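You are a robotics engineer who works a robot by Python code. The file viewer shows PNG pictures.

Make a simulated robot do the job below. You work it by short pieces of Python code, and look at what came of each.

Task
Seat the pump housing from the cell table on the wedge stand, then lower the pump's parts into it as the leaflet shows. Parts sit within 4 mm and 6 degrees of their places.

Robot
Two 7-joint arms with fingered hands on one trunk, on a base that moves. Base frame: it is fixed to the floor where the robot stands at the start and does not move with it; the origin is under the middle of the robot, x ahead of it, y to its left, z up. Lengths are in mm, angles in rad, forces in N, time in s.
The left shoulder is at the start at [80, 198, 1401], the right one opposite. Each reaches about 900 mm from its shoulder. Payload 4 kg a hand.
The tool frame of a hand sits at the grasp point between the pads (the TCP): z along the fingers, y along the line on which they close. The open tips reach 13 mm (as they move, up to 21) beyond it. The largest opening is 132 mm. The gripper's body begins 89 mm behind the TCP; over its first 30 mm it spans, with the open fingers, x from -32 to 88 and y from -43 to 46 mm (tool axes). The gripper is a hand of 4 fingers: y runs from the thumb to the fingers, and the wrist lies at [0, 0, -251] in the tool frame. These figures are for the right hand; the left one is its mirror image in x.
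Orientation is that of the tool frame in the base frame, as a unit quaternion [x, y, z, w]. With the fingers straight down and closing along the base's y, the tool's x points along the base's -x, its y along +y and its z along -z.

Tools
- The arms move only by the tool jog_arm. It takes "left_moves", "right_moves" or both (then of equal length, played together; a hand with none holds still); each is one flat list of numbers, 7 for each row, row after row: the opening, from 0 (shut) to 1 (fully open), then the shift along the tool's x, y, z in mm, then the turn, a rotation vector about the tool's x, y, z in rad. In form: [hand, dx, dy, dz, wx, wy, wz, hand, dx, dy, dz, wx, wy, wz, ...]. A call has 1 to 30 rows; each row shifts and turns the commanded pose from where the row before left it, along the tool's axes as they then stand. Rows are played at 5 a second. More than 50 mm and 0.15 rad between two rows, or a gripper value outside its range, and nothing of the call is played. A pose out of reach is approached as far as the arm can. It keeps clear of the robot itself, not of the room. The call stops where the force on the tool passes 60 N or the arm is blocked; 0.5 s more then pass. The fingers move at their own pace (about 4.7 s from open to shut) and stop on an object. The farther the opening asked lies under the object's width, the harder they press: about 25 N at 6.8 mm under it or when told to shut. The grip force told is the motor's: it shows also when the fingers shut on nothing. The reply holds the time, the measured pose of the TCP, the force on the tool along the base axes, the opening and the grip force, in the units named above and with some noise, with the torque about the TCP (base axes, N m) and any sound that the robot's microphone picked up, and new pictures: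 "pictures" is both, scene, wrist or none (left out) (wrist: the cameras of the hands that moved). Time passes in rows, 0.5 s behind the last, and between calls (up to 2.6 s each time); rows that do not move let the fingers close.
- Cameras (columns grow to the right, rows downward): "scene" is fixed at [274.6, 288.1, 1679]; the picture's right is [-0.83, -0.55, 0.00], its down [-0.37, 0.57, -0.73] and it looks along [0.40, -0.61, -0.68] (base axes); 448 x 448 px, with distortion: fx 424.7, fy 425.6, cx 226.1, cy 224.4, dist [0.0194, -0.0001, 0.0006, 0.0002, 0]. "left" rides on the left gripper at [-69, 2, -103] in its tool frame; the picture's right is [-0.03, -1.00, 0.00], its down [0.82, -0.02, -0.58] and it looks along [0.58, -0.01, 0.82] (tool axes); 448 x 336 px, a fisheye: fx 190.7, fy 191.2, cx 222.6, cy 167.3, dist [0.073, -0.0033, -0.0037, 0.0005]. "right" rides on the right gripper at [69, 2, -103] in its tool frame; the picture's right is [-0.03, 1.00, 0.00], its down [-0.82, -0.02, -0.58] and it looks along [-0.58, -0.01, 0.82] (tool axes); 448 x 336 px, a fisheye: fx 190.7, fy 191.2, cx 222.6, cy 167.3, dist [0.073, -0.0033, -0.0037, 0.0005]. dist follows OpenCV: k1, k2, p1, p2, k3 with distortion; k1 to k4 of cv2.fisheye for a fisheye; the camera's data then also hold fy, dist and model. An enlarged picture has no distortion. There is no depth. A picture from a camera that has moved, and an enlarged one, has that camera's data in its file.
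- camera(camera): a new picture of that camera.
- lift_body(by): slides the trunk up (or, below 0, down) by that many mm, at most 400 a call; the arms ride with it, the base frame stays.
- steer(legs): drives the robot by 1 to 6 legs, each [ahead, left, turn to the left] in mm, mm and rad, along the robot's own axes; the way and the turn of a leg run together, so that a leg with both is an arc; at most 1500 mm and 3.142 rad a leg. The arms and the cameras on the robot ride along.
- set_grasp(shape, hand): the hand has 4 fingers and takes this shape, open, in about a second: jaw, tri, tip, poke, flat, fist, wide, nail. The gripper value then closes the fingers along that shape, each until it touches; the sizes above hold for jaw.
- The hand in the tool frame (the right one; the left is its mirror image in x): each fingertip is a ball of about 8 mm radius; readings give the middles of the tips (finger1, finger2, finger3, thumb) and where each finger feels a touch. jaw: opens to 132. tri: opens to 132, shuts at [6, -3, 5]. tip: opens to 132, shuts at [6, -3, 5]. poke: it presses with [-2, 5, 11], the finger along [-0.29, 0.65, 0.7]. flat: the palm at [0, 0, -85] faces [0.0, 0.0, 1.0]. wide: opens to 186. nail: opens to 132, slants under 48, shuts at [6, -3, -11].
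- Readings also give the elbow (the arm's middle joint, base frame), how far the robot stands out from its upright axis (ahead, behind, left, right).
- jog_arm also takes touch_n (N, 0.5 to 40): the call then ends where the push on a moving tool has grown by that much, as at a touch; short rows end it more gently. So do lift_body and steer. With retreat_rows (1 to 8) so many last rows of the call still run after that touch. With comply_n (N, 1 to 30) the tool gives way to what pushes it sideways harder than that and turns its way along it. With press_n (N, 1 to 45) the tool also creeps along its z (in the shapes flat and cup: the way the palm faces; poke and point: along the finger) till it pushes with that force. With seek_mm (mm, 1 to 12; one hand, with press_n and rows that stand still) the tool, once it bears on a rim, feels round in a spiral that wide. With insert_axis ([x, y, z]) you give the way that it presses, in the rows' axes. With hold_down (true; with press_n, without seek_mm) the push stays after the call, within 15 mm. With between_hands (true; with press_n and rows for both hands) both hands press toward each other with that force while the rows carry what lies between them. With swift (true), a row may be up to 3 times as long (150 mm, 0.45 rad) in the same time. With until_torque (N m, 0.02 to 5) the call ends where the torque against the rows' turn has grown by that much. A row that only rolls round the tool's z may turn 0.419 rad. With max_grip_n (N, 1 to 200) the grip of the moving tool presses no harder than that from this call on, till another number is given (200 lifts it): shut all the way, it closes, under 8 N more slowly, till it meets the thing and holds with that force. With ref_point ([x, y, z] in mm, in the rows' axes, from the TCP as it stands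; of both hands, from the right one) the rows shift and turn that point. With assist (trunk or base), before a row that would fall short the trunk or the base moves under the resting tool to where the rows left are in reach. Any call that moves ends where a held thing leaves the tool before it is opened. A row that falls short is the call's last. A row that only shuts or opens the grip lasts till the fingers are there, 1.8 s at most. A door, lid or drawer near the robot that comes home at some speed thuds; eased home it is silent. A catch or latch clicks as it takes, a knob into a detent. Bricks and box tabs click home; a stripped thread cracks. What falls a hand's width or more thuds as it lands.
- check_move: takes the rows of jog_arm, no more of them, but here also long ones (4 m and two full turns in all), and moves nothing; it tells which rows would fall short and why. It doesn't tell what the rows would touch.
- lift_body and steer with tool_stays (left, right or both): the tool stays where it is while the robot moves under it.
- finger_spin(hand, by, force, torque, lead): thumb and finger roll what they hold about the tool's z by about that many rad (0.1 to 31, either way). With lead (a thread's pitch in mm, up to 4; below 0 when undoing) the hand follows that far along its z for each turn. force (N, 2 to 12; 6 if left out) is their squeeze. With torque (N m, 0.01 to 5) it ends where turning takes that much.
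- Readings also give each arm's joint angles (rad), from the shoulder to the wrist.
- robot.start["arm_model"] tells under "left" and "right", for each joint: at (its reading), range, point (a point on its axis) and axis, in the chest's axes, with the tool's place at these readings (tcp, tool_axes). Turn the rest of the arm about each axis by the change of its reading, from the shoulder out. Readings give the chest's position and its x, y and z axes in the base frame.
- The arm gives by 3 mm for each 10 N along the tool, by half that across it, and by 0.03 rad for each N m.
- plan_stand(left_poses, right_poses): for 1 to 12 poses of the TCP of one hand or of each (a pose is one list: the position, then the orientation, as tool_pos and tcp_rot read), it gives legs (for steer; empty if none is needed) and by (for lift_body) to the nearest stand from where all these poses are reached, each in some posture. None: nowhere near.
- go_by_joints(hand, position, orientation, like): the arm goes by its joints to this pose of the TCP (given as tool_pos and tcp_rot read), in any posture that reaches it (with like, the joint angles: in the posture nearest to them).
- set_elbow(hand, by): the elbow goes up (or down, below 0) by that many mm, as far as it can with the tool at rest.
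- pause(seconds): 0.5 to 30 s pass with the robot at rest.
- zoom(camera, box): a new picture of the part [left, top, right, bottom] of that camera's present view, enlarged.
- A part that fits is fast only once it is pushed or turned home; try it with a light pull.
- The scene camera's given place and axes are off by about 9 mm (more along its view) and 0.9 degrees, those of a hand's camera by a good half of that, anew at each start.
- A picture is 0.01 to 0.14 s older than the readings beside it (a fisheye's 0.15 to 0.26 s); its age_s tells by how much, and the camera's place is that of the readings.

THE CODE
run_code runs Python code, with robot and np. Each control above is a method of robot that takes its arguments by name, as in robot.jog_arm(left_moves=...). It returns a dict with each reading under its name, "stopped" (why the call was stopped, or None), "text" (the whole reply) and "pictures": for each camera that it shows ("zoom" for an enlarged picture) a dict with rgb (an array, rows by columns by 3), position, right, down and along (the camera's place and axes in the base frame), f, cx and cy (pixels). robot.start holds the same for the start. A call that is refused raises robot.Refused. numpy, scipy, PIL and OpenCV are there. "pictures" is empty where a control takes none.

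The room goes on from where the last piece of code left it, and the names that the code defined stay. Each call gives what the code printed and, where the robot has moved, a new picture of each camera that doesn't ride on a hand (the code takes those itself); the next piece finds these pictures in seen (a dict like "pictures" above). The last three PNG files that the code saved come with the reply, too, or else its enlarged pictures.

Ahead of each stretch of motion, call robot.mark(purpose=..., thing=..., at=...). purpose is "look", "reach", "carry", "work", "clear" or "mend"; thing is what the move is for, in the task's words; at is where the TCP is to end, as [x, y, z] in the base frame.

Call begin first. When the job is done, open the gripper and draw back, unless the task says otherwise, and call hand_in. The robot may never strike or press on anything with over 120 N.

Request:
begin()

```text
The code runs in /workdir/runs/start0.
t: 0.0
left_tool_pos: [316.3, 31.2, 986.2]
left_tcp_rot: [0.001, 1.0, 0.0, 0.0]
left_contact_force: [0.0, 0.4, 0.3]
left_wrist_torque: [-0.02, -0.03, -0.01]
left_gripper_width: 131.9
left_grip_force: 0.2
left_shape: jaw
left_fingertips: [[-18.2, 73.4, 5.2], [18.1, 73.7, 5.2], [18.3, -74.1, 5.0], [-18.1, -74.4, 5.1]]
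left_joint angles: [-0.609, -0.848, 1.375, 1.412, 2.142, 2.52, -1.96]
left_elbow: [68.7, 203.6, 1160.5]
right_tool_pos: [317.4, -331.5, 986.6]
right_tcp_rot: [0.0, 1.0, 0.0, 0.0]
right_contact_force: [0.2, 0.1, -0.5]
right_wrist_torque: [-0.01, 0.02, -0.03]
right_gripper_width: 131.8
right_grip_force: 0.0
right_shape: jaw
right_fingertips: [[17.7, 73.6, 4.7], [-18.1, 74.1, 4.5], [-17.2, -73.8, 4.7], [17.5, -73.3, 4.5]]
right_joint angles: [0.511, -0.719, 1.091, 1.674, 1.901, 2.803, -0.182]
right_elbow: [64.4, -191.6, 1129.6]
trunk travel left (down, up): [-810.0, 30.0]
robot x, y, heading: [-0.1, -0.3, -0.003]
stands out: [411.0, 275.0, 351.0, 414.0]
chest position: [-0.3, -0.2, 1401.4]
chest axes: [[1.0, 0.0, -0.0007], [0.0, 1.0, 0.0004], [0.0007, -0.0004, 1.0]]
at 0 s; pictures: scene
```

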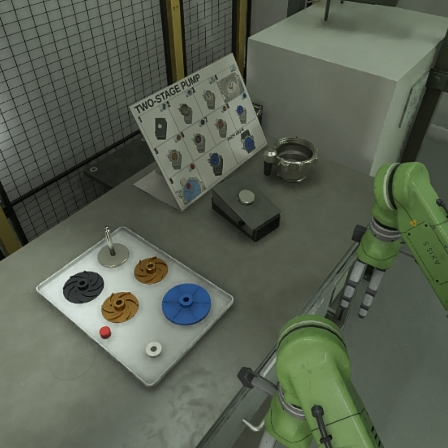

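```python
from PIL import Image
import json
print(robot.start.keys())
print(robot.start['pictures']['scene'].keys())
print({k:v for k,v in robot.start['pictures']['scene'].items() if k!='rgb'})
print(robot.start['arm_model'])
Z={}
def zoom(cam,box,name=None):
    r=robot.zoom(camera=cam,box=box)
    p=r['pictures']['zoom']
    if name:
        Z[name]=p
        Image.fromarray(np.asarray(p['rgb']).astype(np.uint8)).save(name+'.png')
    return p
p=zoom('scene',[120,50,280,210],'leaflet')
print({k:v for k,v in p.items() if k!='rgb'}, p['rgb'].shape)
p=zoom('scene',[200,120,330,250],'housing')
p=zoom('scene',[30,200,240,410],'tray')
```

```text
dict_keys(['stopped', 'text', 't', 'left_tool_pos', 'left_tcp_rot', 'left_contact_force', 'left_wrist_torque', 'left_gripper_width', 'left_grip_force', 'left_shape', 'left_fingertips', 'left_joint angles', 'left_elbow', 'right_tool_pos', 'right_tcp_rot', 'right_contact_force', 'right_wrist_torque', 'right_gripper_width', 'right_grip_force', 'right_shape', 'right_fingertips', 'right_joint angles', 'right_elbow', 'trunk travel left (down, up)', 'robot x, y, heading', 'stands out', 'chest position', 'chest axes', 'pictures', 'arm_model'])
dict_keys(['position', 'right', 'down', 'along', 'f', 'cx', 'cy', 'fy', 'dist', 'model', 'age_s', 'rgb'])
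{'position': array([ 274.6,  288.1, 1679. ]), 'right': array([-0.8349, -0.5504,  0.    ]), 'down': array([-0.3738,  0.5671, -0.7339]), 'along': array([ 0.4039, -0.6128, -0.6792]), 'f': 424.7, 'cx': 226.1, 'cy': 224.4, 'fy': 425.6, 'dist': array([ 0.0194, -0.0001,  0.0006,  0.0002,  0.    ]), 'model': 'radial', 'age_s': 0.027}
{'left': {'at': [-0.60947, -0.84806, 1.37462, 1.41232, 2.14204, 2.52008, -1.9607], 'range': [[-1.8675, 1.8675], [-1.15192, 2.16421], [-0.45379, 1.65806], [0.03491, 2.56563], [-2.86234, 2.86234], [-2.86234, 2.86234], [-3.00197, 3.00197]], 'point': [[78.9, 198.1, 100.2], [79.0, 198.1, 0.1], [-24.2, 270.2, -111.1], [70.6, 204.0, -238.1], [155.9, 144.4, -236.5], [314.6, 33.6, -161.6], [314.7, 33.5, -231.6]], 'axis': [[-0.0007, 0.0004, 1.0], [-0.5725, -0.8199, -0.0001], [-0.5725, -0.8199, -0.0001], [-0.5725, -0.8199, -0.0001], [-0.7647, 0.534, -0.3606], [-0.3299, 0.8013, 0.4991], [-0.0008, 0.001, 1.0]], 'slides': [False, False, False, False, False, False, False], 'tcp': [314.8, 33.3, -413.0], 'tool_axes': [[-1.0, -0.0004, -0.0008], [-0.0004, 1.0, -0.001], [0.0008, -0.001, -1.0]]}, 'right': {'at': [0.51156, -0.7182, 1.09013, 1.67395, 1.90084, 2.80248, -0.18151], 'range': [[-1.8675, 1.8675], [-1.15192, 2.16421], [-0.45379, 1.65806], [0.03491, 2.56563], [-2.86234, 2.86234], [-2.86234, 2.86234], [-3.00197, 3.00197]], 'point': [[78.9, -196.9, 100.3], [79.0, -197.0, 0.3], [-17.3, -142.9, -126.3], [65.3, -189.3, -269.6], [155.4, -239.8, -256.8], [316.2, -330.1, -161.8], [316.3, -330.1, -231.8]], 'axis': [[0.0007, -0.0004, -1.0], [-0.4895, -0.872, 0.0], [-0.4895, -0.872, 0.0], [-0.4895, -0.872, 0.0], [0.7751, -0.4351, 0.4581], [0.8523, -0.1566, -0.499], [0.0013, -0.0004, -1.0]], 'slides': [False, False, False, False, False, False, False], 'tcp': [316.5, -330.2,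 -413.1], 'tool_axes': [[-1.0, 0.0002, -0.0013], [0.0002, 1.0, -0.0004], [0.0013, -0.0004, -1.0]]}}
{'position': array([ 274.6,  288.1, 1679. ]), 'right': array([-0.8349, -0.5504,  0.    ]), 'down': array([-0.3738,  0.5671, -0.7339]), 'along': array([ 0.4039, -0.6128, -0.6792]), 'f': 1189.8, 'cx': 296.9, 'cy': 487.3, 'age_s': 0.027} (448, 448, 3)
at 0 s; pictures: leaflet.png, housing.png, tray.png
```

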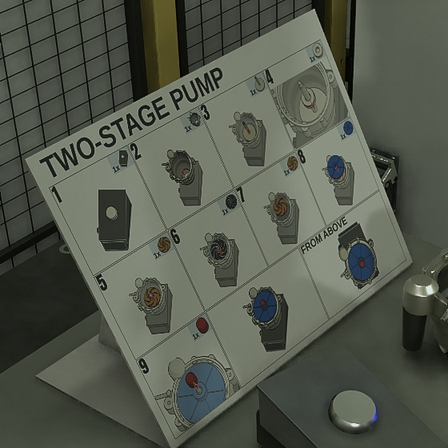

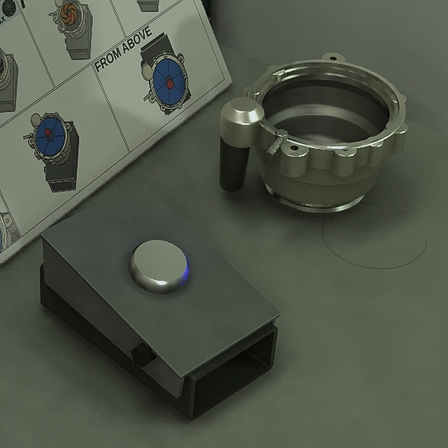

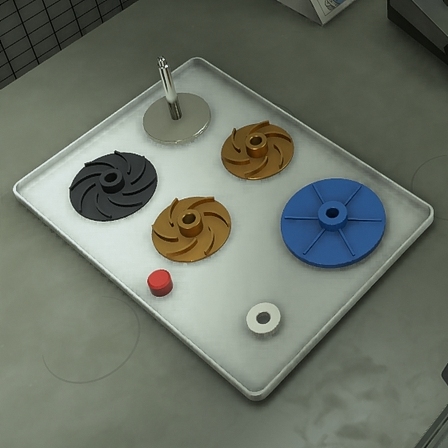

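```python
import cv2
def bigzoom(cam,box,name,nx=2,ny=2,up=1):
    l,t,r,b=box
    w=(r-l)/nx; h=(b-t)/ny
    rows=[]; ps=[]
    for j in range(ny):
        row=[]
        for i in range(nx):
            p=zoom(cam,[l+i*w,t+j*h,l+(i+1)*w,t+(j+1)*h]); ps.append(p)
    # stitch exactly by camera data
    p0=ps[0]; f=p0['f']
    H,W=p0['rgb'].shape[:2]
    out=np.zeros((H*ny,W*nx,3),np.uint8)
    for p in ps:
        s=f/p['f']
        M=np.array([[s,0,p0['cx']-s*p['cx']],[0,s,p0['cy']-s*p['cy']]])
        im=cv2.warpAffine(np.asarray(p['rgb']).astype(np.uint8),M,(W*nx,H*ny),flags=cv2.INTER_CUBIC,borderMode=cv2.BORDER_REPLICATE)
        m=cv2.warpAffine(np.ones((H,W),np.uint8),M,(W*nx,H*ny),flags=cv2.INTER_NEAREST)
        m=cv2.dilate(m,np.ones((5,5),np.uint8))
        out[m>0]=im[m>0]
    q=dict(p0); q['rgb']=out
    if up!=1:
        q['rgb']=cv2.resize(out,None,fx=up,fy=up,interpolation=cv2.INTER_CUBIC)
        q['f']=f*up; q['cx']=(p0['cx']+.5)*up-.5; q['cy']=(p0['cy']+.5)*up-.5
    Z[name]=q
    Image.fromarray(q['rgb']).save(name+'.png')
    return q
q=bigzoom('scene',[122,52,278,208],'leaflet',3,3)
print(q['rgb'].shape)
```

```text
(1344, 1344, 3)
at 0 s; pictures: leaflet.png
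```

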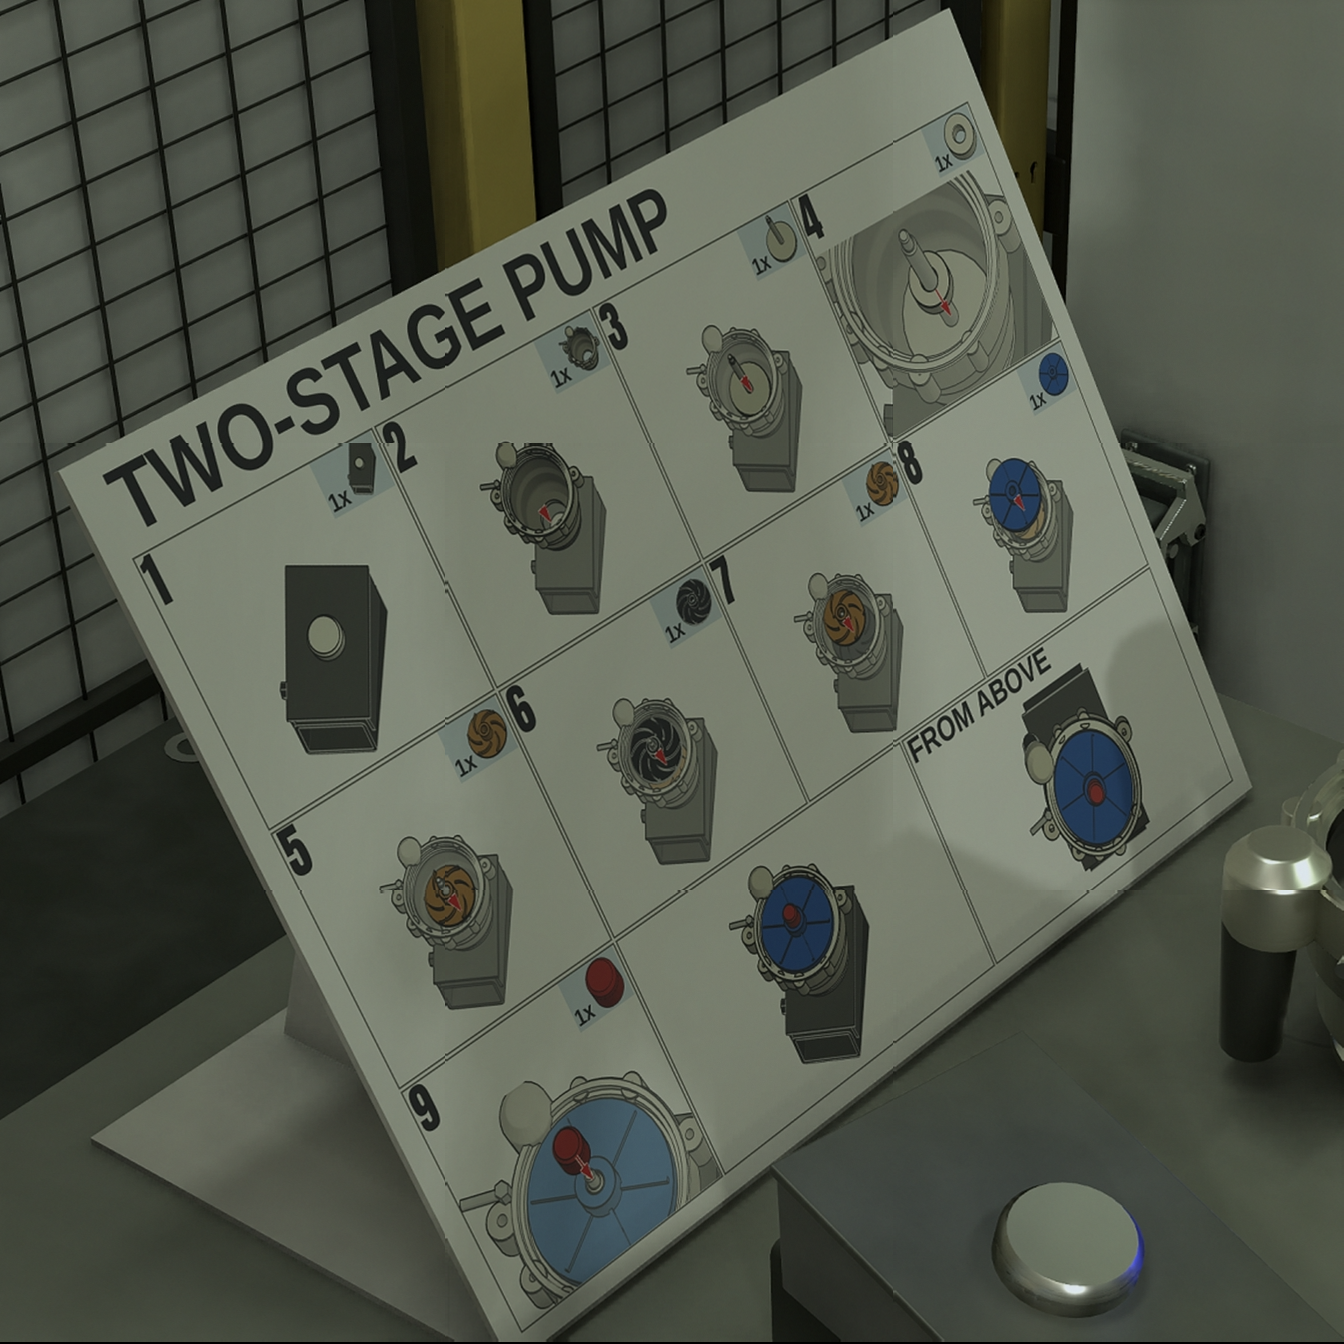

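```python
def bigzoom(cam,box,name,nx=2,ny=2,up=1,ov=1.0,save=True):
    l,t,r,b=box
    w=(r-l)/nx; h=(b-t)/ny
    ps=[]
    for j in range(ny):
        for i in range(nx):
            p=zoom(cam,[max(0,l+i*w-ov),max(0,t+j*h-ov),l+(i+1)*w+ov,t+(j+1)*h+ov]); ps.append(p)
    p0=ps[0]; f=p0['f']
    H,W=p0['rgb'].shape[:2]
    pl=ps[-1]; s=f/pl['f']
    WW=int(p0['cx']-s*pl['cx']+s*W); HH=int(p0['cy']-s*pl['cy']+s*H)
    out=np.zeros((HH,WW,3),np.uint8)
    for p in ps:
        s=f/p['f']
        M=np.array([[s,0,p0['cx']-s*p['cx']],[0,s,p0['cy']-s*p['cy']]])
        im=cv2.warpAffine(np.asarray(p['rgb']).astype(np.uint8),M,(WW,HH),flags=cv2.INTER_CUBIC,borderMode=cv2.BORDER_REPLICATE)
        m=cv2.warpAffine(np.ones(p['rgb'].shape[:2],np.uint8),M,(WW,HH),flags=cv2.INTER_NEAREST)
        out[m>0]=im[m>0]
    q=dict(p0); q['rgb']=out
    if up!=1:
        q['rgb']=cv2.resize(out,None,fx=up,fy=up,interpolation=cv2.INTER_CUBIC)
        q['f']=f*up; q['cx']=(p0['cx']+.5)*up-.5; q['cy']=(p0['cy']+.5)*up-.5
    Z[name]=q
    if save: Image.fromarray(q['rgb']).save(name+'.png')
    return q
q=bigzoom('scene',[122,52,278,212],'leaflet',3,3,save=False)
def conv(pt,a,b): return [(pt[0]-a[1])/a[0]*b['f']+b['cx'],(pt[1]-a[2])/a[0]*b['f']+b['cy']]
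a=(1189.8,296.9,487.3)
src=np.float32([conv(x,a,q) for x in [(25,158),(314,8),(412,261),(172,452)]])
dst=np.float32([[0,0],[1600,0],[1600,1200],[0,1200]])
im=cv2.warpPerspective(q['rgb'],cv2.getPerspectiveTransform(src,dst),(1600,1200),flags=cv2.INTER_CUBIC)
Image.fromarray(np.clip(im*1.6,0,255).astype(np.uint8)).save('rect.png')
q=bigzoom('scene',[256,126,326,196],'housing',2,2,up=1.4)
q=bigzoom('scene',[206,168,286,248],'stand',2,2,up=1.4)
```

```text
at 0 s; pictures: rect.png, housing.png, stand.png
```

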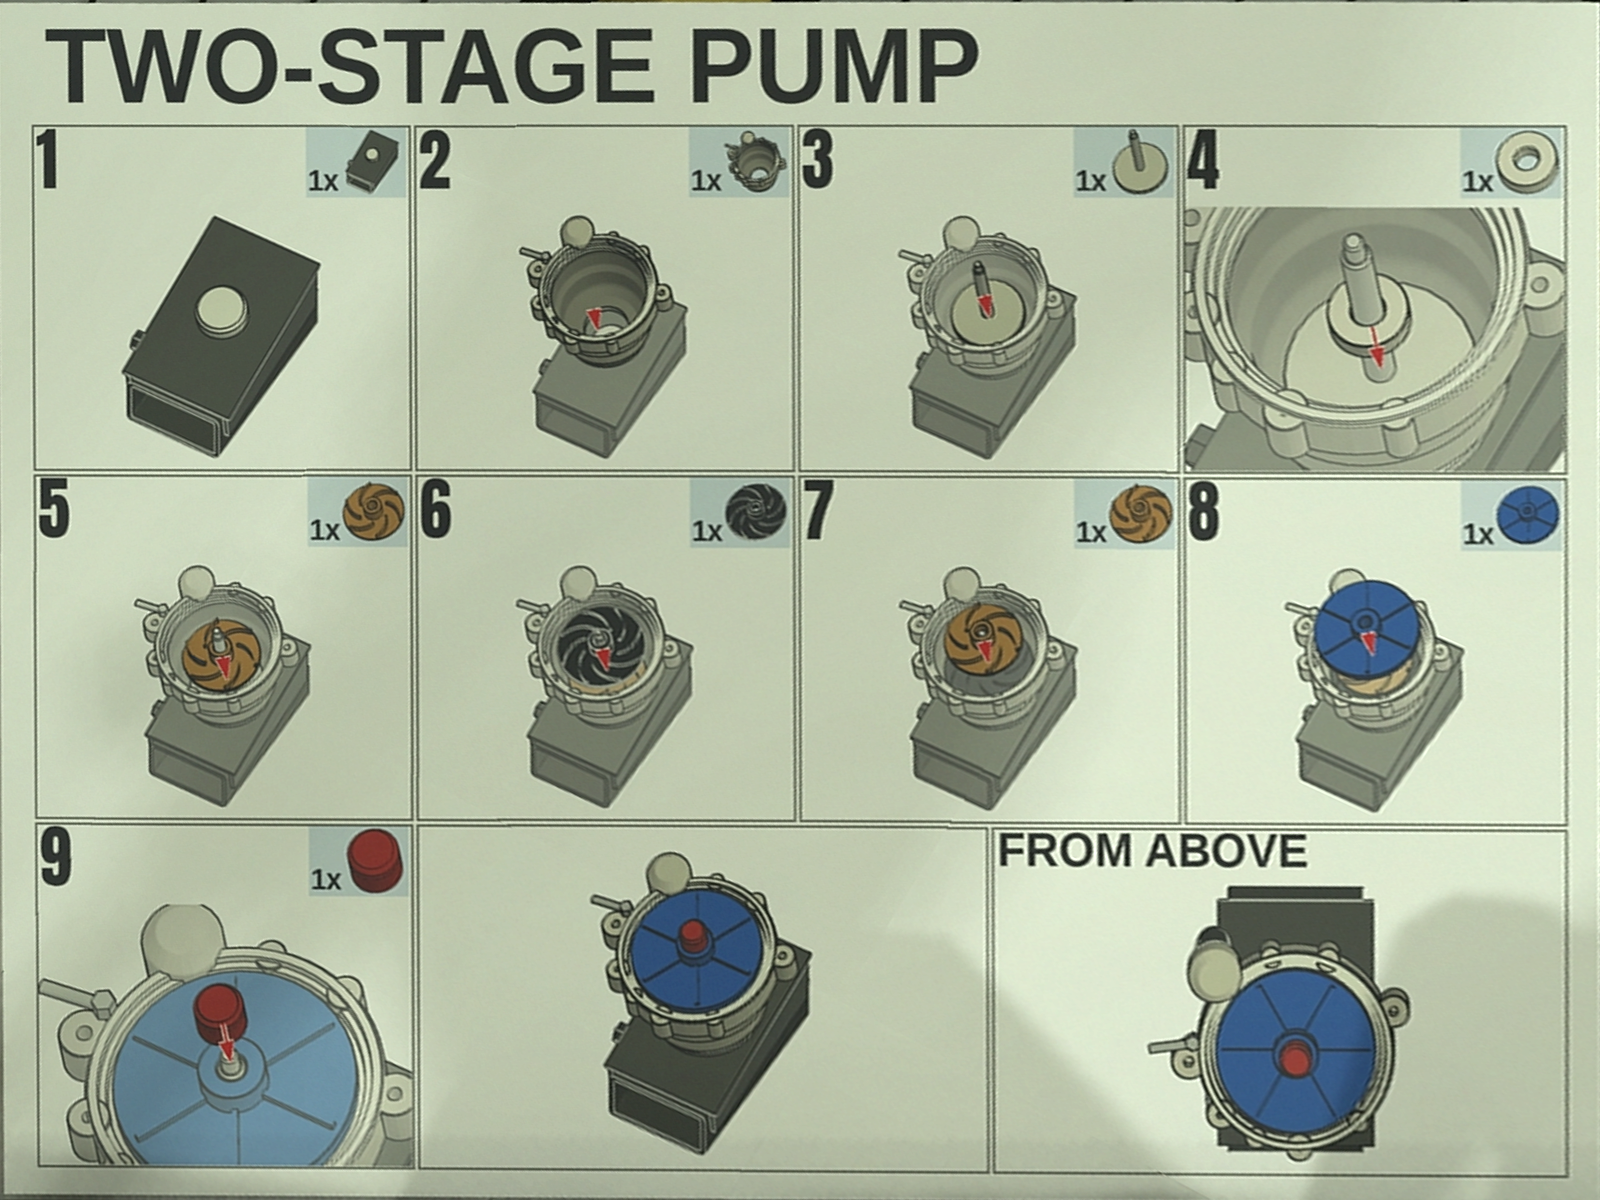

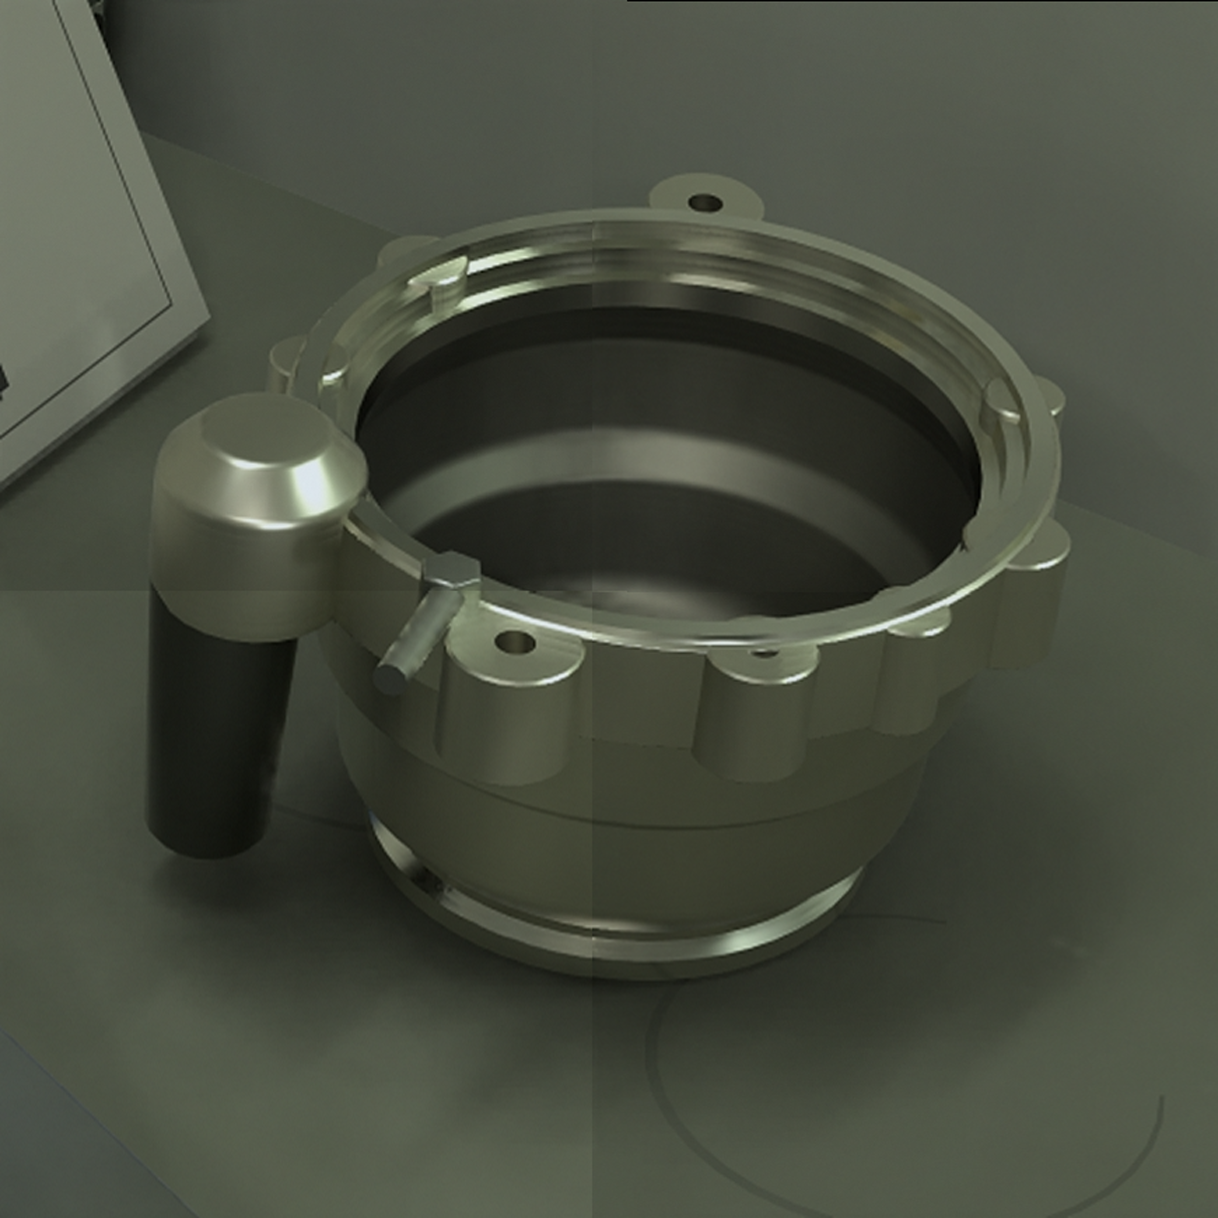

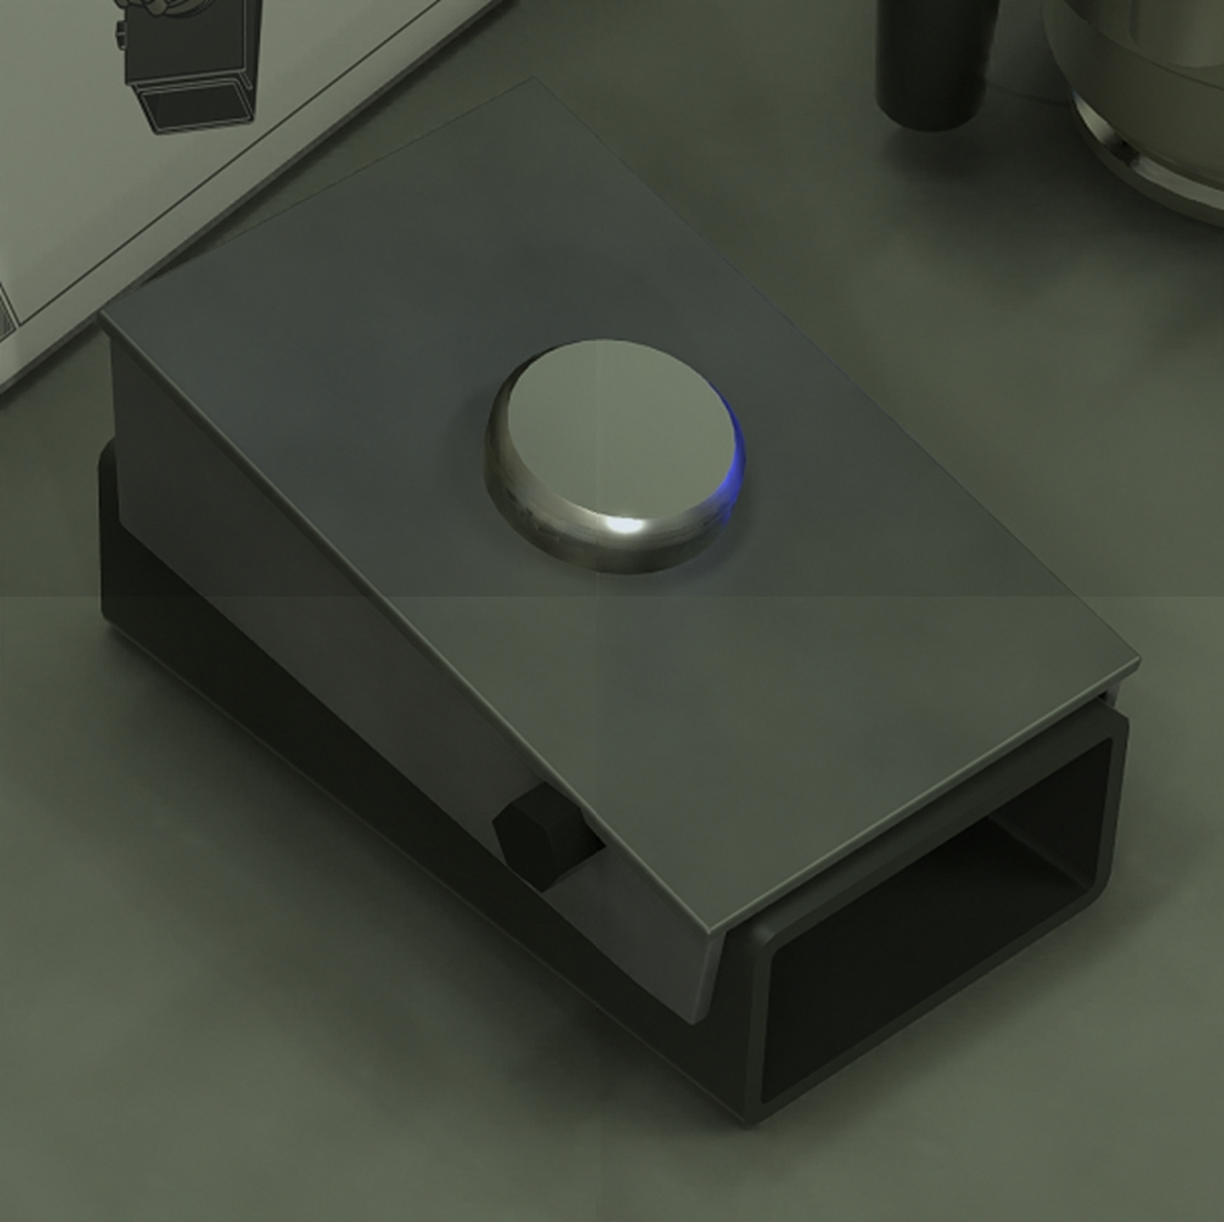

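```python
q=bigzoom('scene',[56,212,216,372],'tray',3,3,up=1.1)
def cam(c,name,up=2.5,save=True):
    r=robot.camera(camera=c); p=r['pictures'][c]; Z[name]=p
    if save: Image.fromarray(cv2.resize(np.asarray(p['rgb']).astype(np.uint8),None,fx=up,fy=up,interpolation=cv2.INTER_CUBIC)).save(name+'.png')
    return p
p=cam('left','L0'); print({k:v for k,v in p.items() if k!='rgb'})
p=cam('right','R0'); print({k:v for k,v in p.items() if k!='rgb'})
```

```text
{'position': array([ 384.9,   34.3, 1091. ]), 'right': array([ 2.550e-02, -9.997e-01, -3.000e-04]), 'down': array([-0.8153, -0.021 ,  0.5787]), 'along': array([-0.5785, -0.0145, -0.8155]), 'f': 190.7, 'cx': 222.6, 'cy': 167.3, 'fy': 191.2, 'dist': array([ 0.073 , -0.0033, -0.0037,  0.0005]), 'model': 'fisheye', 'age_s': 0.184}
{'position': array([ 248.4, -329. , 1091.7]), 'right': array([ 2.440e-02,  9.997e-01, -1.000e-04]), 'down': array([ 0.8151, -0.0199,  0.5789]), 'along': array([ 0.5788, -0.0143, -0.8153]), 'f': 190.7, 'cx': 222.6, 'cy': 167.3, 'fy': 191.2, 'dist': array([ 0.073 , -0.0033, -0.0037,  0.0005]), 'model': 'fisheye', 'age_s': 0.216}
at 0 s; pictures: tray.png, L0.png, R0.png
```

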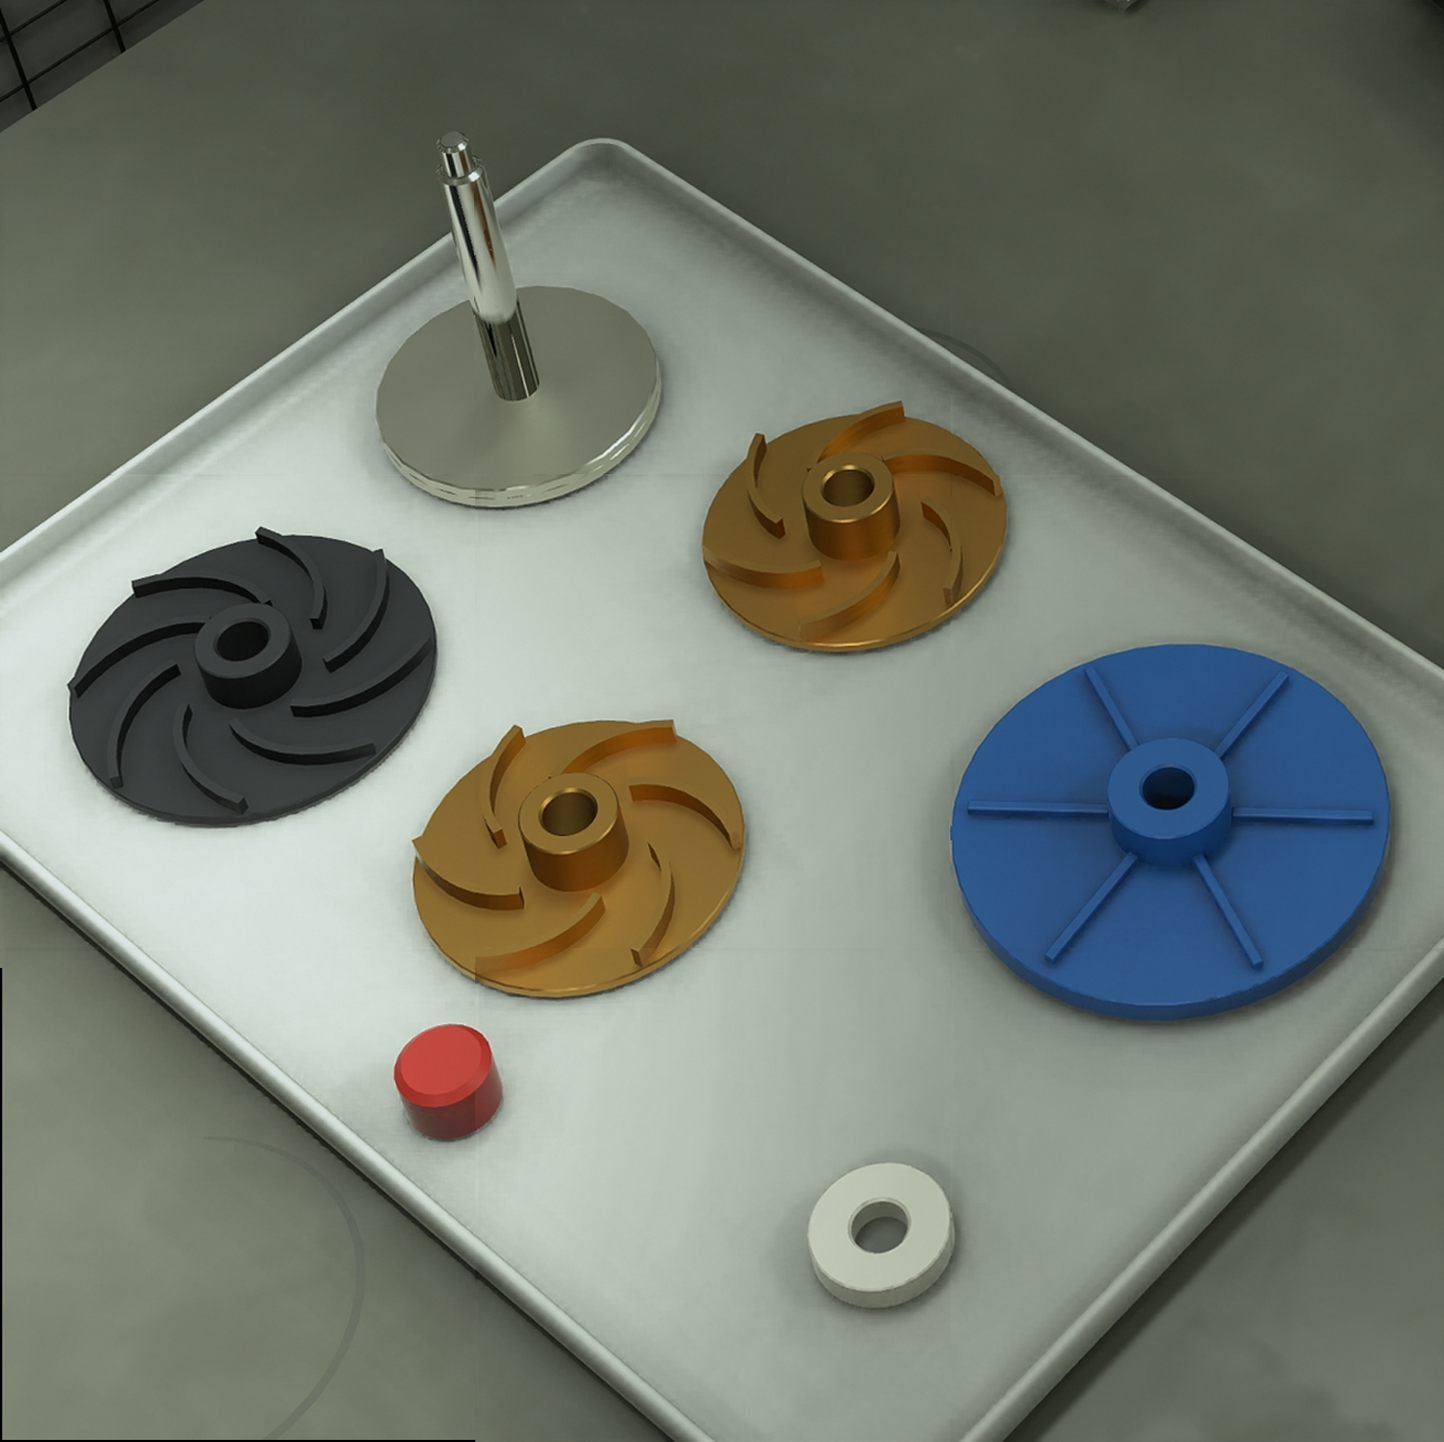

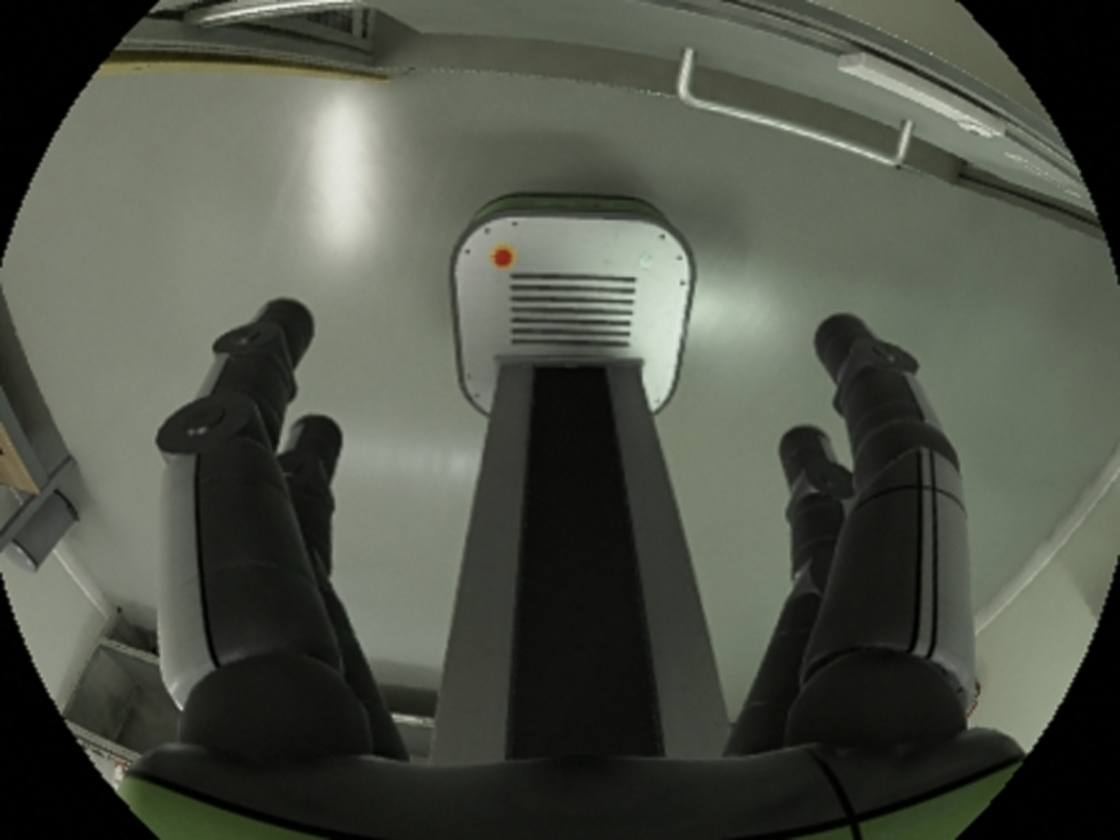

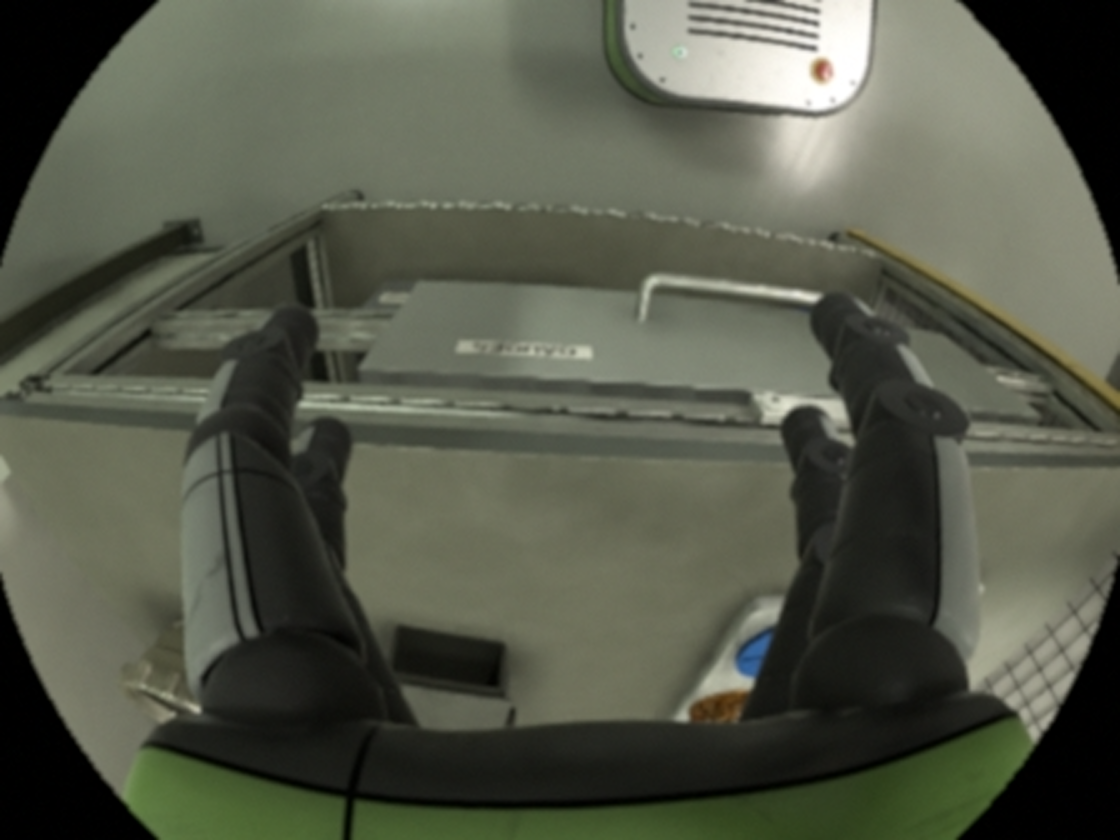

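```python
def show(p,name,up=2,gain=1.0):
    im=np.asarray(p['rgb']).astype(np.float32)*gain
    im=np.clip(cv2.resize(im,None,fx=up,fy=up,interpolation=cv2.INTER_CUBIC),0,255).astype(np.uint8)
    q=dict(p); q['rgb']=im; q['f']=p['f']*up; q['cx']=(p['cx']+.5)*up-.5; q['cy']=(p['cy']+.5)*up-.5
    if 'fy' in p: q['fy']=p['fy']*up
    Z[name]=q
    Image.fromarray(im).save(name+'.png'); return q
p=zoom('right',[145,240,220,296]); q=show(p,'R0s',2,1.8); print({k:v for k,v in q.items() if k!='rgb'})
p=zoom('right',[255,235,330,291]); q=show(p,'R0t',2,1.2); print({k:v for k,v in q.items() if k!='rgb'})
p=zoom('scene',[310,210,430,330]); q=show(p,'S0h',2,1.4)
```

```text
{'position': array([ 248.4, -329. , 1091.7]), 'right': array([ 2.440e-02,  9.997e-01, -1.000e-04]), 'down': array([ 0.8151, -0.0199,  0.5789]), 'along': array([ 0.5788, -0.0143, -0.8153]), 'f': 1889.0, 'cx': 922.3, 'cy': -687.3, 'age_s': 0.216}
{'position': array([ 248.4, -329. , 1091.7]), 'right': array([ 2.440e-02,  9.997e-01, -1.000e-04]), 'down': array([ 0.8151, -0.0199,  0.5789]), 'along': array([ 0.5788, -0.0143, -0.8153]), 'f': 1705.2, 'cx': -302.1, 'cy': -554.9, 'age_s': 0.216}
at 0 s; pictures: R0s.png, R0t.png, S0h.png
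```

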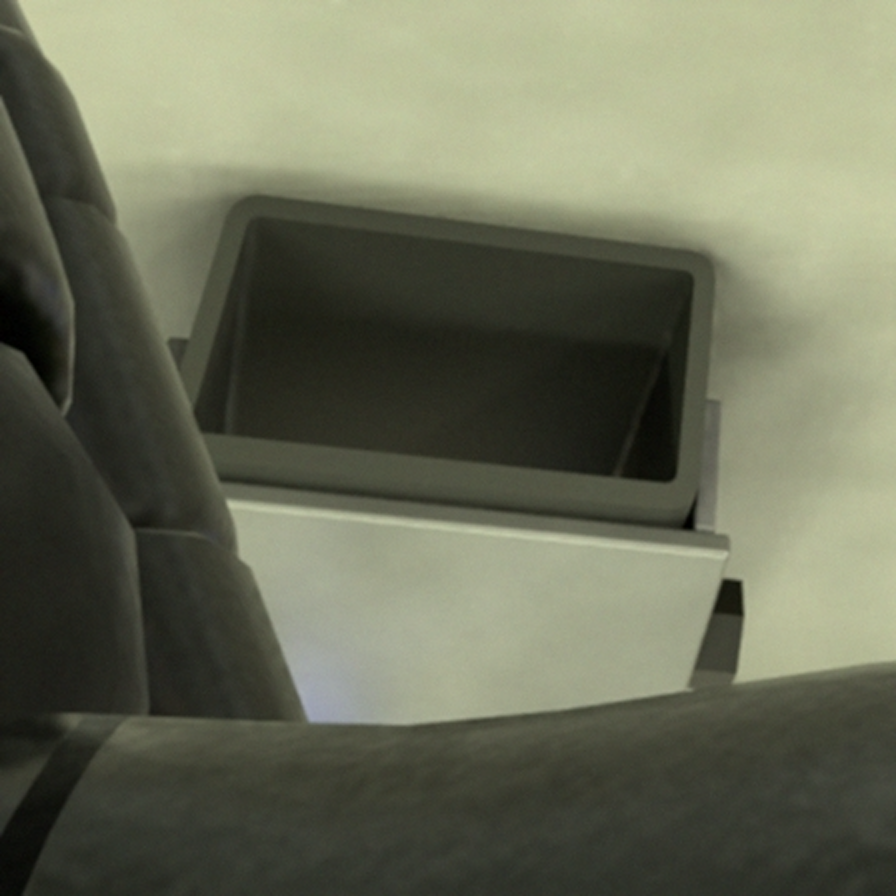

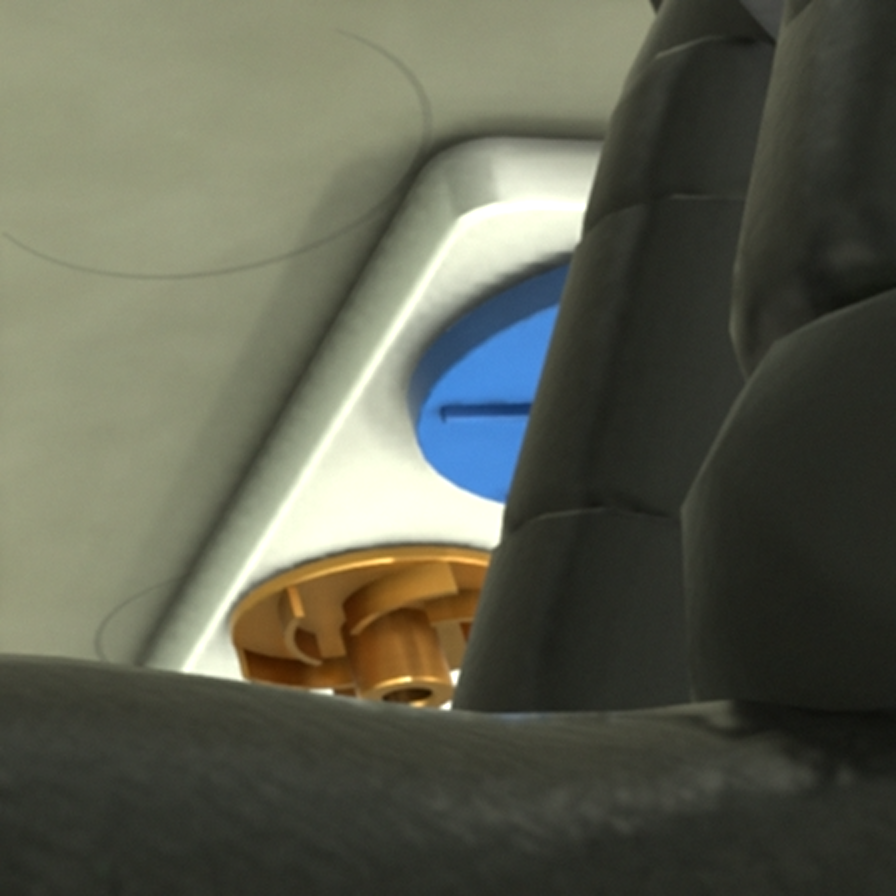

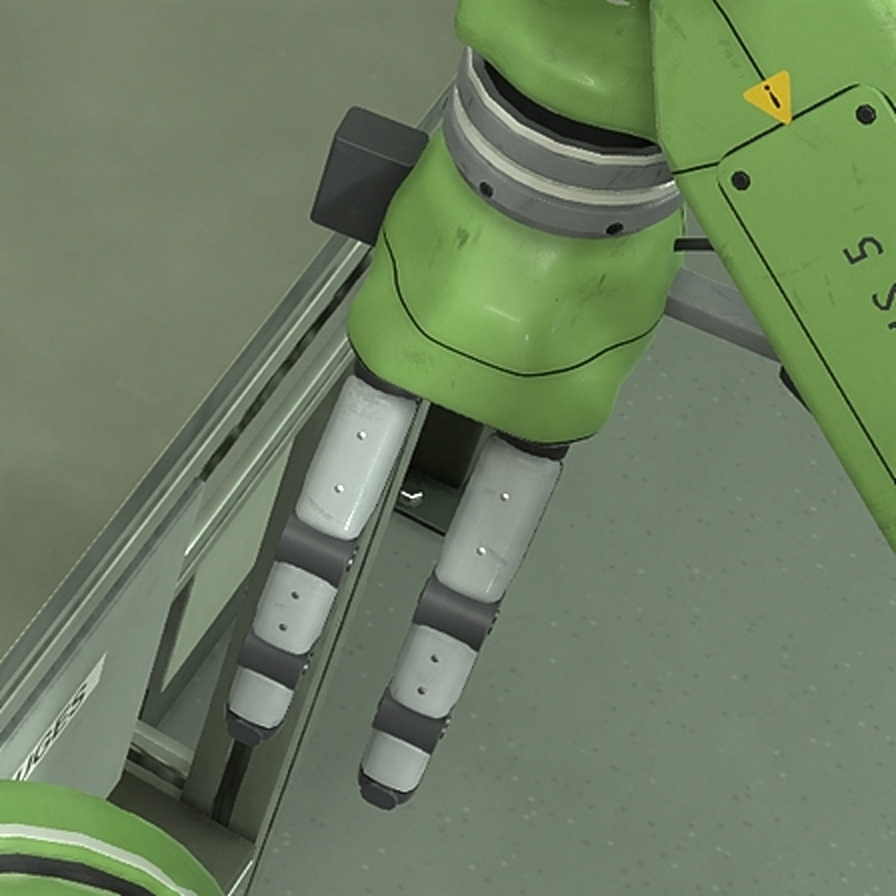

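```python
from scipy.spatial.transform import Rotation as Rot, Slerp
from scipy.optimize import least_squares
np.set_printoptions(precision=2,suppress=True,linewidth=160)
def camR(p):
    R=np.stack([p['right'],p['down'],p['along']],1).astype(float)
    u,s,vt=np.linalg.svd(R); return u@vt
def ray(p,uv):
    if isinstance(p,str): p=Z[p]
    d=camR(p)@np.array([(uv[0]-p['cx'])/p['f'],(uv[1]-p['cy'])/p['f'],1.0])
    return np.array(p['position'],float),d/np.linalg.norm(d)
def tri(*obs):
    A=np.zeros((3,3));b=np.zeros(3);rs=[]
    for p,uv in obs:
        o,d=ray(p,uv); M=np.eye(3)-np.outer(d,d); A+=M;b+=M@o; rs.append((o,M))
    x=np.linalg.solve(A,b); return x,[float(np.linalg.norm(M@(x-o)).round(2)) for o,M in rs]
def onz(p,uv,z):
    o,d=ray(p,uv); return o+d*(z-o[2])/d[2]
def proj(p,X):
    if isinstance(p,str): p=Z[p]
    c=(np.asarray(X,float)-p['position'])@camR(p)
    return np.stack([p['f']*c[...,0]/c[...,2]+p['cx'],p['f']*c[...,1]/c[...,2]+p['cy']],-1)
print('plate FL',tri(('stand',(709,930)),('R0s',(726,556))))
print('tube inner BL',tri(('stand',(763,1103)),('R0s',(694,272))))
print('tube inner TL',tri(('stand',(773,953)),('R0s',(675,481))))
print('tube inner BR',tri(('stand',(1094,885)),('R0s',(250,216))))
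print('imp hub',tri(('tray',(848,486)),('R0t',(406,696))))
print('finger', proj('S0h',[317.4+18,-331.5+74,982]),proj('S0h',[317.4-18,-331.5+74,982]))
```

```text
plate FL (array([ 639.58, -381.18,  946.6 ]), [9.47, 9.47])
tube inner BL (array([ 632.26, -391.93,  898.82]), [10.89, 10.89])
tube inner TL (array([ 632.51, -391.11,  936.83]), [9.67, 9.67])
tube inner BR (array([ 615.55, -479.73,  893.07]), [9.06, 9.06])
imp hub (array([ 784.8 , -162.93,  924.25]), [11.32, 11.32])
finger [328.29 794.57] [462.27 859.16]
at 0 s; pictures: none, as the robot has not moved
```

```python
def corr(p,c):
    if isinstance(p,str): p=Z[p]
    q=dict(p); R=camR(p); R2=R@Rot.from_rotvec(c[3:]).as_matrix()
    q['position']=np.array(p['position'])+R@c[:3]; q['right'],q['down'],q['along']=R2.T
    return q
pairs=[(('stand',(709,930)),('R0s',(726,556))),(('stand',(763,1103)),('R0s',(694,272))),(('stand',(773,953)),('R0s',(675,481))),(('stand',(1094,885)),('R0s',(250,216))),(('tray',(848,486)),('R0t',(406,696)))]
def res(x):
    cs,cr=x[:6],x[6:12]; r=[]
    for i,(a,b) in enumerate(pairs):
        X=x[12+3*i:15+3*i]
        r+=list((proj(corr(a[0],cs),X)-a[1])/3); r+=list((proj(corr(b[0],cr),X)-b[1])/3)
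    r+=list((proj(corr('S0h',cs),[317.4+18,-331.5+74,982])-[252,716])/6)
    r+=list((proj(corr('S0h',cs),[317.4-18,-331.5+74,982])-[386,780])/6)
    r+=list(cs/[5,5,9,.009,.009,.009]); r+=list(cr/[3,3,5,.005,.005,.005])
    return np.array(r)
x0=np.concatenate([np.zeros(12)]+[tri(a,b)[0] for a,b in pairs])
s=least_squares(res,x0); print(s.cost,s.x[:3],s.x[3:6]*57.3,s.x[6:9],s.x[9:12]*57.3); print(s.x[12:].reshape(-1,3))
cs=s.x[:6]
zt=s.x[12:].reshape(-1,3)[[1,3],2].mean()-4; print('table',zt)
Z['S0']=robot.start['pictures']['scene']
T=corr('tray',cs)
for n,uv,l,r_,h in [('shaft',(517,390),(377,410),(660,370),8),('impA',(853,530),(703,548),(1007,510),5),('impB',(579,857),(414,880),(745,830),5),('diff',(253,678),(70,700),(437,650),5),('cover',(1170,823),(952,830),(1389,820),9),('cap',(445,1064),(395,1075),(494,1055),18),('washer',(880,1226),(809,1235),(952,1220),9),('hubB',(568,812),(519,818),(617,806),22),('holeB',(568,812),(542,815),(594,809),22),('hubC',(1168,788),(1108,790),(1228,786),22),('holeC',(1168,788),(1141,790),(1195,786),22),('hubD',(242,640),(195,646),(290,634),20),('rod',(516,385),(493,388),(539,382),8)]:
    print(n,onz(T,uv,zt+h),np.linalg.norm(onz(T,l,zt+h)-onz(T,r_,zt+h)))
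S=corr('S0',cs)
for uv in [(197,446),(300,318),(358,243),(375,178),(265,135),(0,262),(150,162),(182,211),(267,143),(133,184)]: print(uv,onz(S,uv,zt))
H=corr('housing',cs)
for h in (70,80,90): print(h,onz(H,(675,428),zt+h),np.linalg.norm(onz(H,(290,400),zt+h)-onz(H,(1060,460),zt+h)))
print(onz(H,(615,835),zt),np.linalg.norm(onz(H,(368,820),zt)-onz(H,(868,860),zt)))
```

```text
4.403473821759587 [ 4.29  4.65 -5.76] [-0.9   0.81  0.05] [-0.88  1.24 -0.72] [-0.06 -0.03 -0.  ]
[[ 609.94 -372.56  952.59]
 [ 602.2  -382.01  907.66]
 [ 602.43 -381.58  943.82]
 [ 580.36 -460.92  907.53]
 [ 762.01 -163.07  924.62]]
table 903.5944210719128
shaft [ 867.75 -148.07  911.59] 75.37646848314475
impA [ 761.42 -161.59  908.59] 79.47970740768513
impB [749.99 -45.24 908.59] 79.28523355290346
diff [856.88 -40.73 908.59] 90.52592703134106
cover [ 633.65 -129.75  912.59] 106.62366046358855
cap [728.03  19.42 921.59] 22.14370088681078
washer [622.55  -6.45 912.59] 31.704449180407387
hubB [750.56 -46.04 925.59] 23.17646747071379
holeB [750.56 -46.04 925.59] 12.300526568138237
hubC [ 633.99 -130.61  925.59] 29.018920560931875
holeC [ 633.99 -130.61  925.59] 13.061468432347189
hubD [856.61 -41.23 923.59] 23.175946479460446
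rod [ 869.26 -149.27  911.59] 12.264828331220915
(197, 446) [445.45  93.46 903.59]
(300, 318) [ 409.82 -237.16  903.59]
(358, 243) [ 383.82 -521.62  903.59]
(375, 178) [ 436.26 -810.38  903.59]
(265, 135) [ 828.37 -837.72  903.59]
(0, 262) [1084.46   13.69  903.59]
(150, 162) [1051.52 -501.72  903.59]
(182, 211) [ 830.15 -373.56  903.59]
(267, 143) [ 798.91 -798.17  903.59]
(133, 184) [1021.37 -389.47  903.59]
70 [ 663.21 -710.22  973.59] 133.189245056735
80 [ 657.6  -696.03  983.59] 131.302457930067
90 [ 651.98 -681.83  993.59] 129.41567080339922
[ 654.45 -687.27  903.59] 88.6318862633228
at 0 s; pictures: none, as the robot has not moved
```

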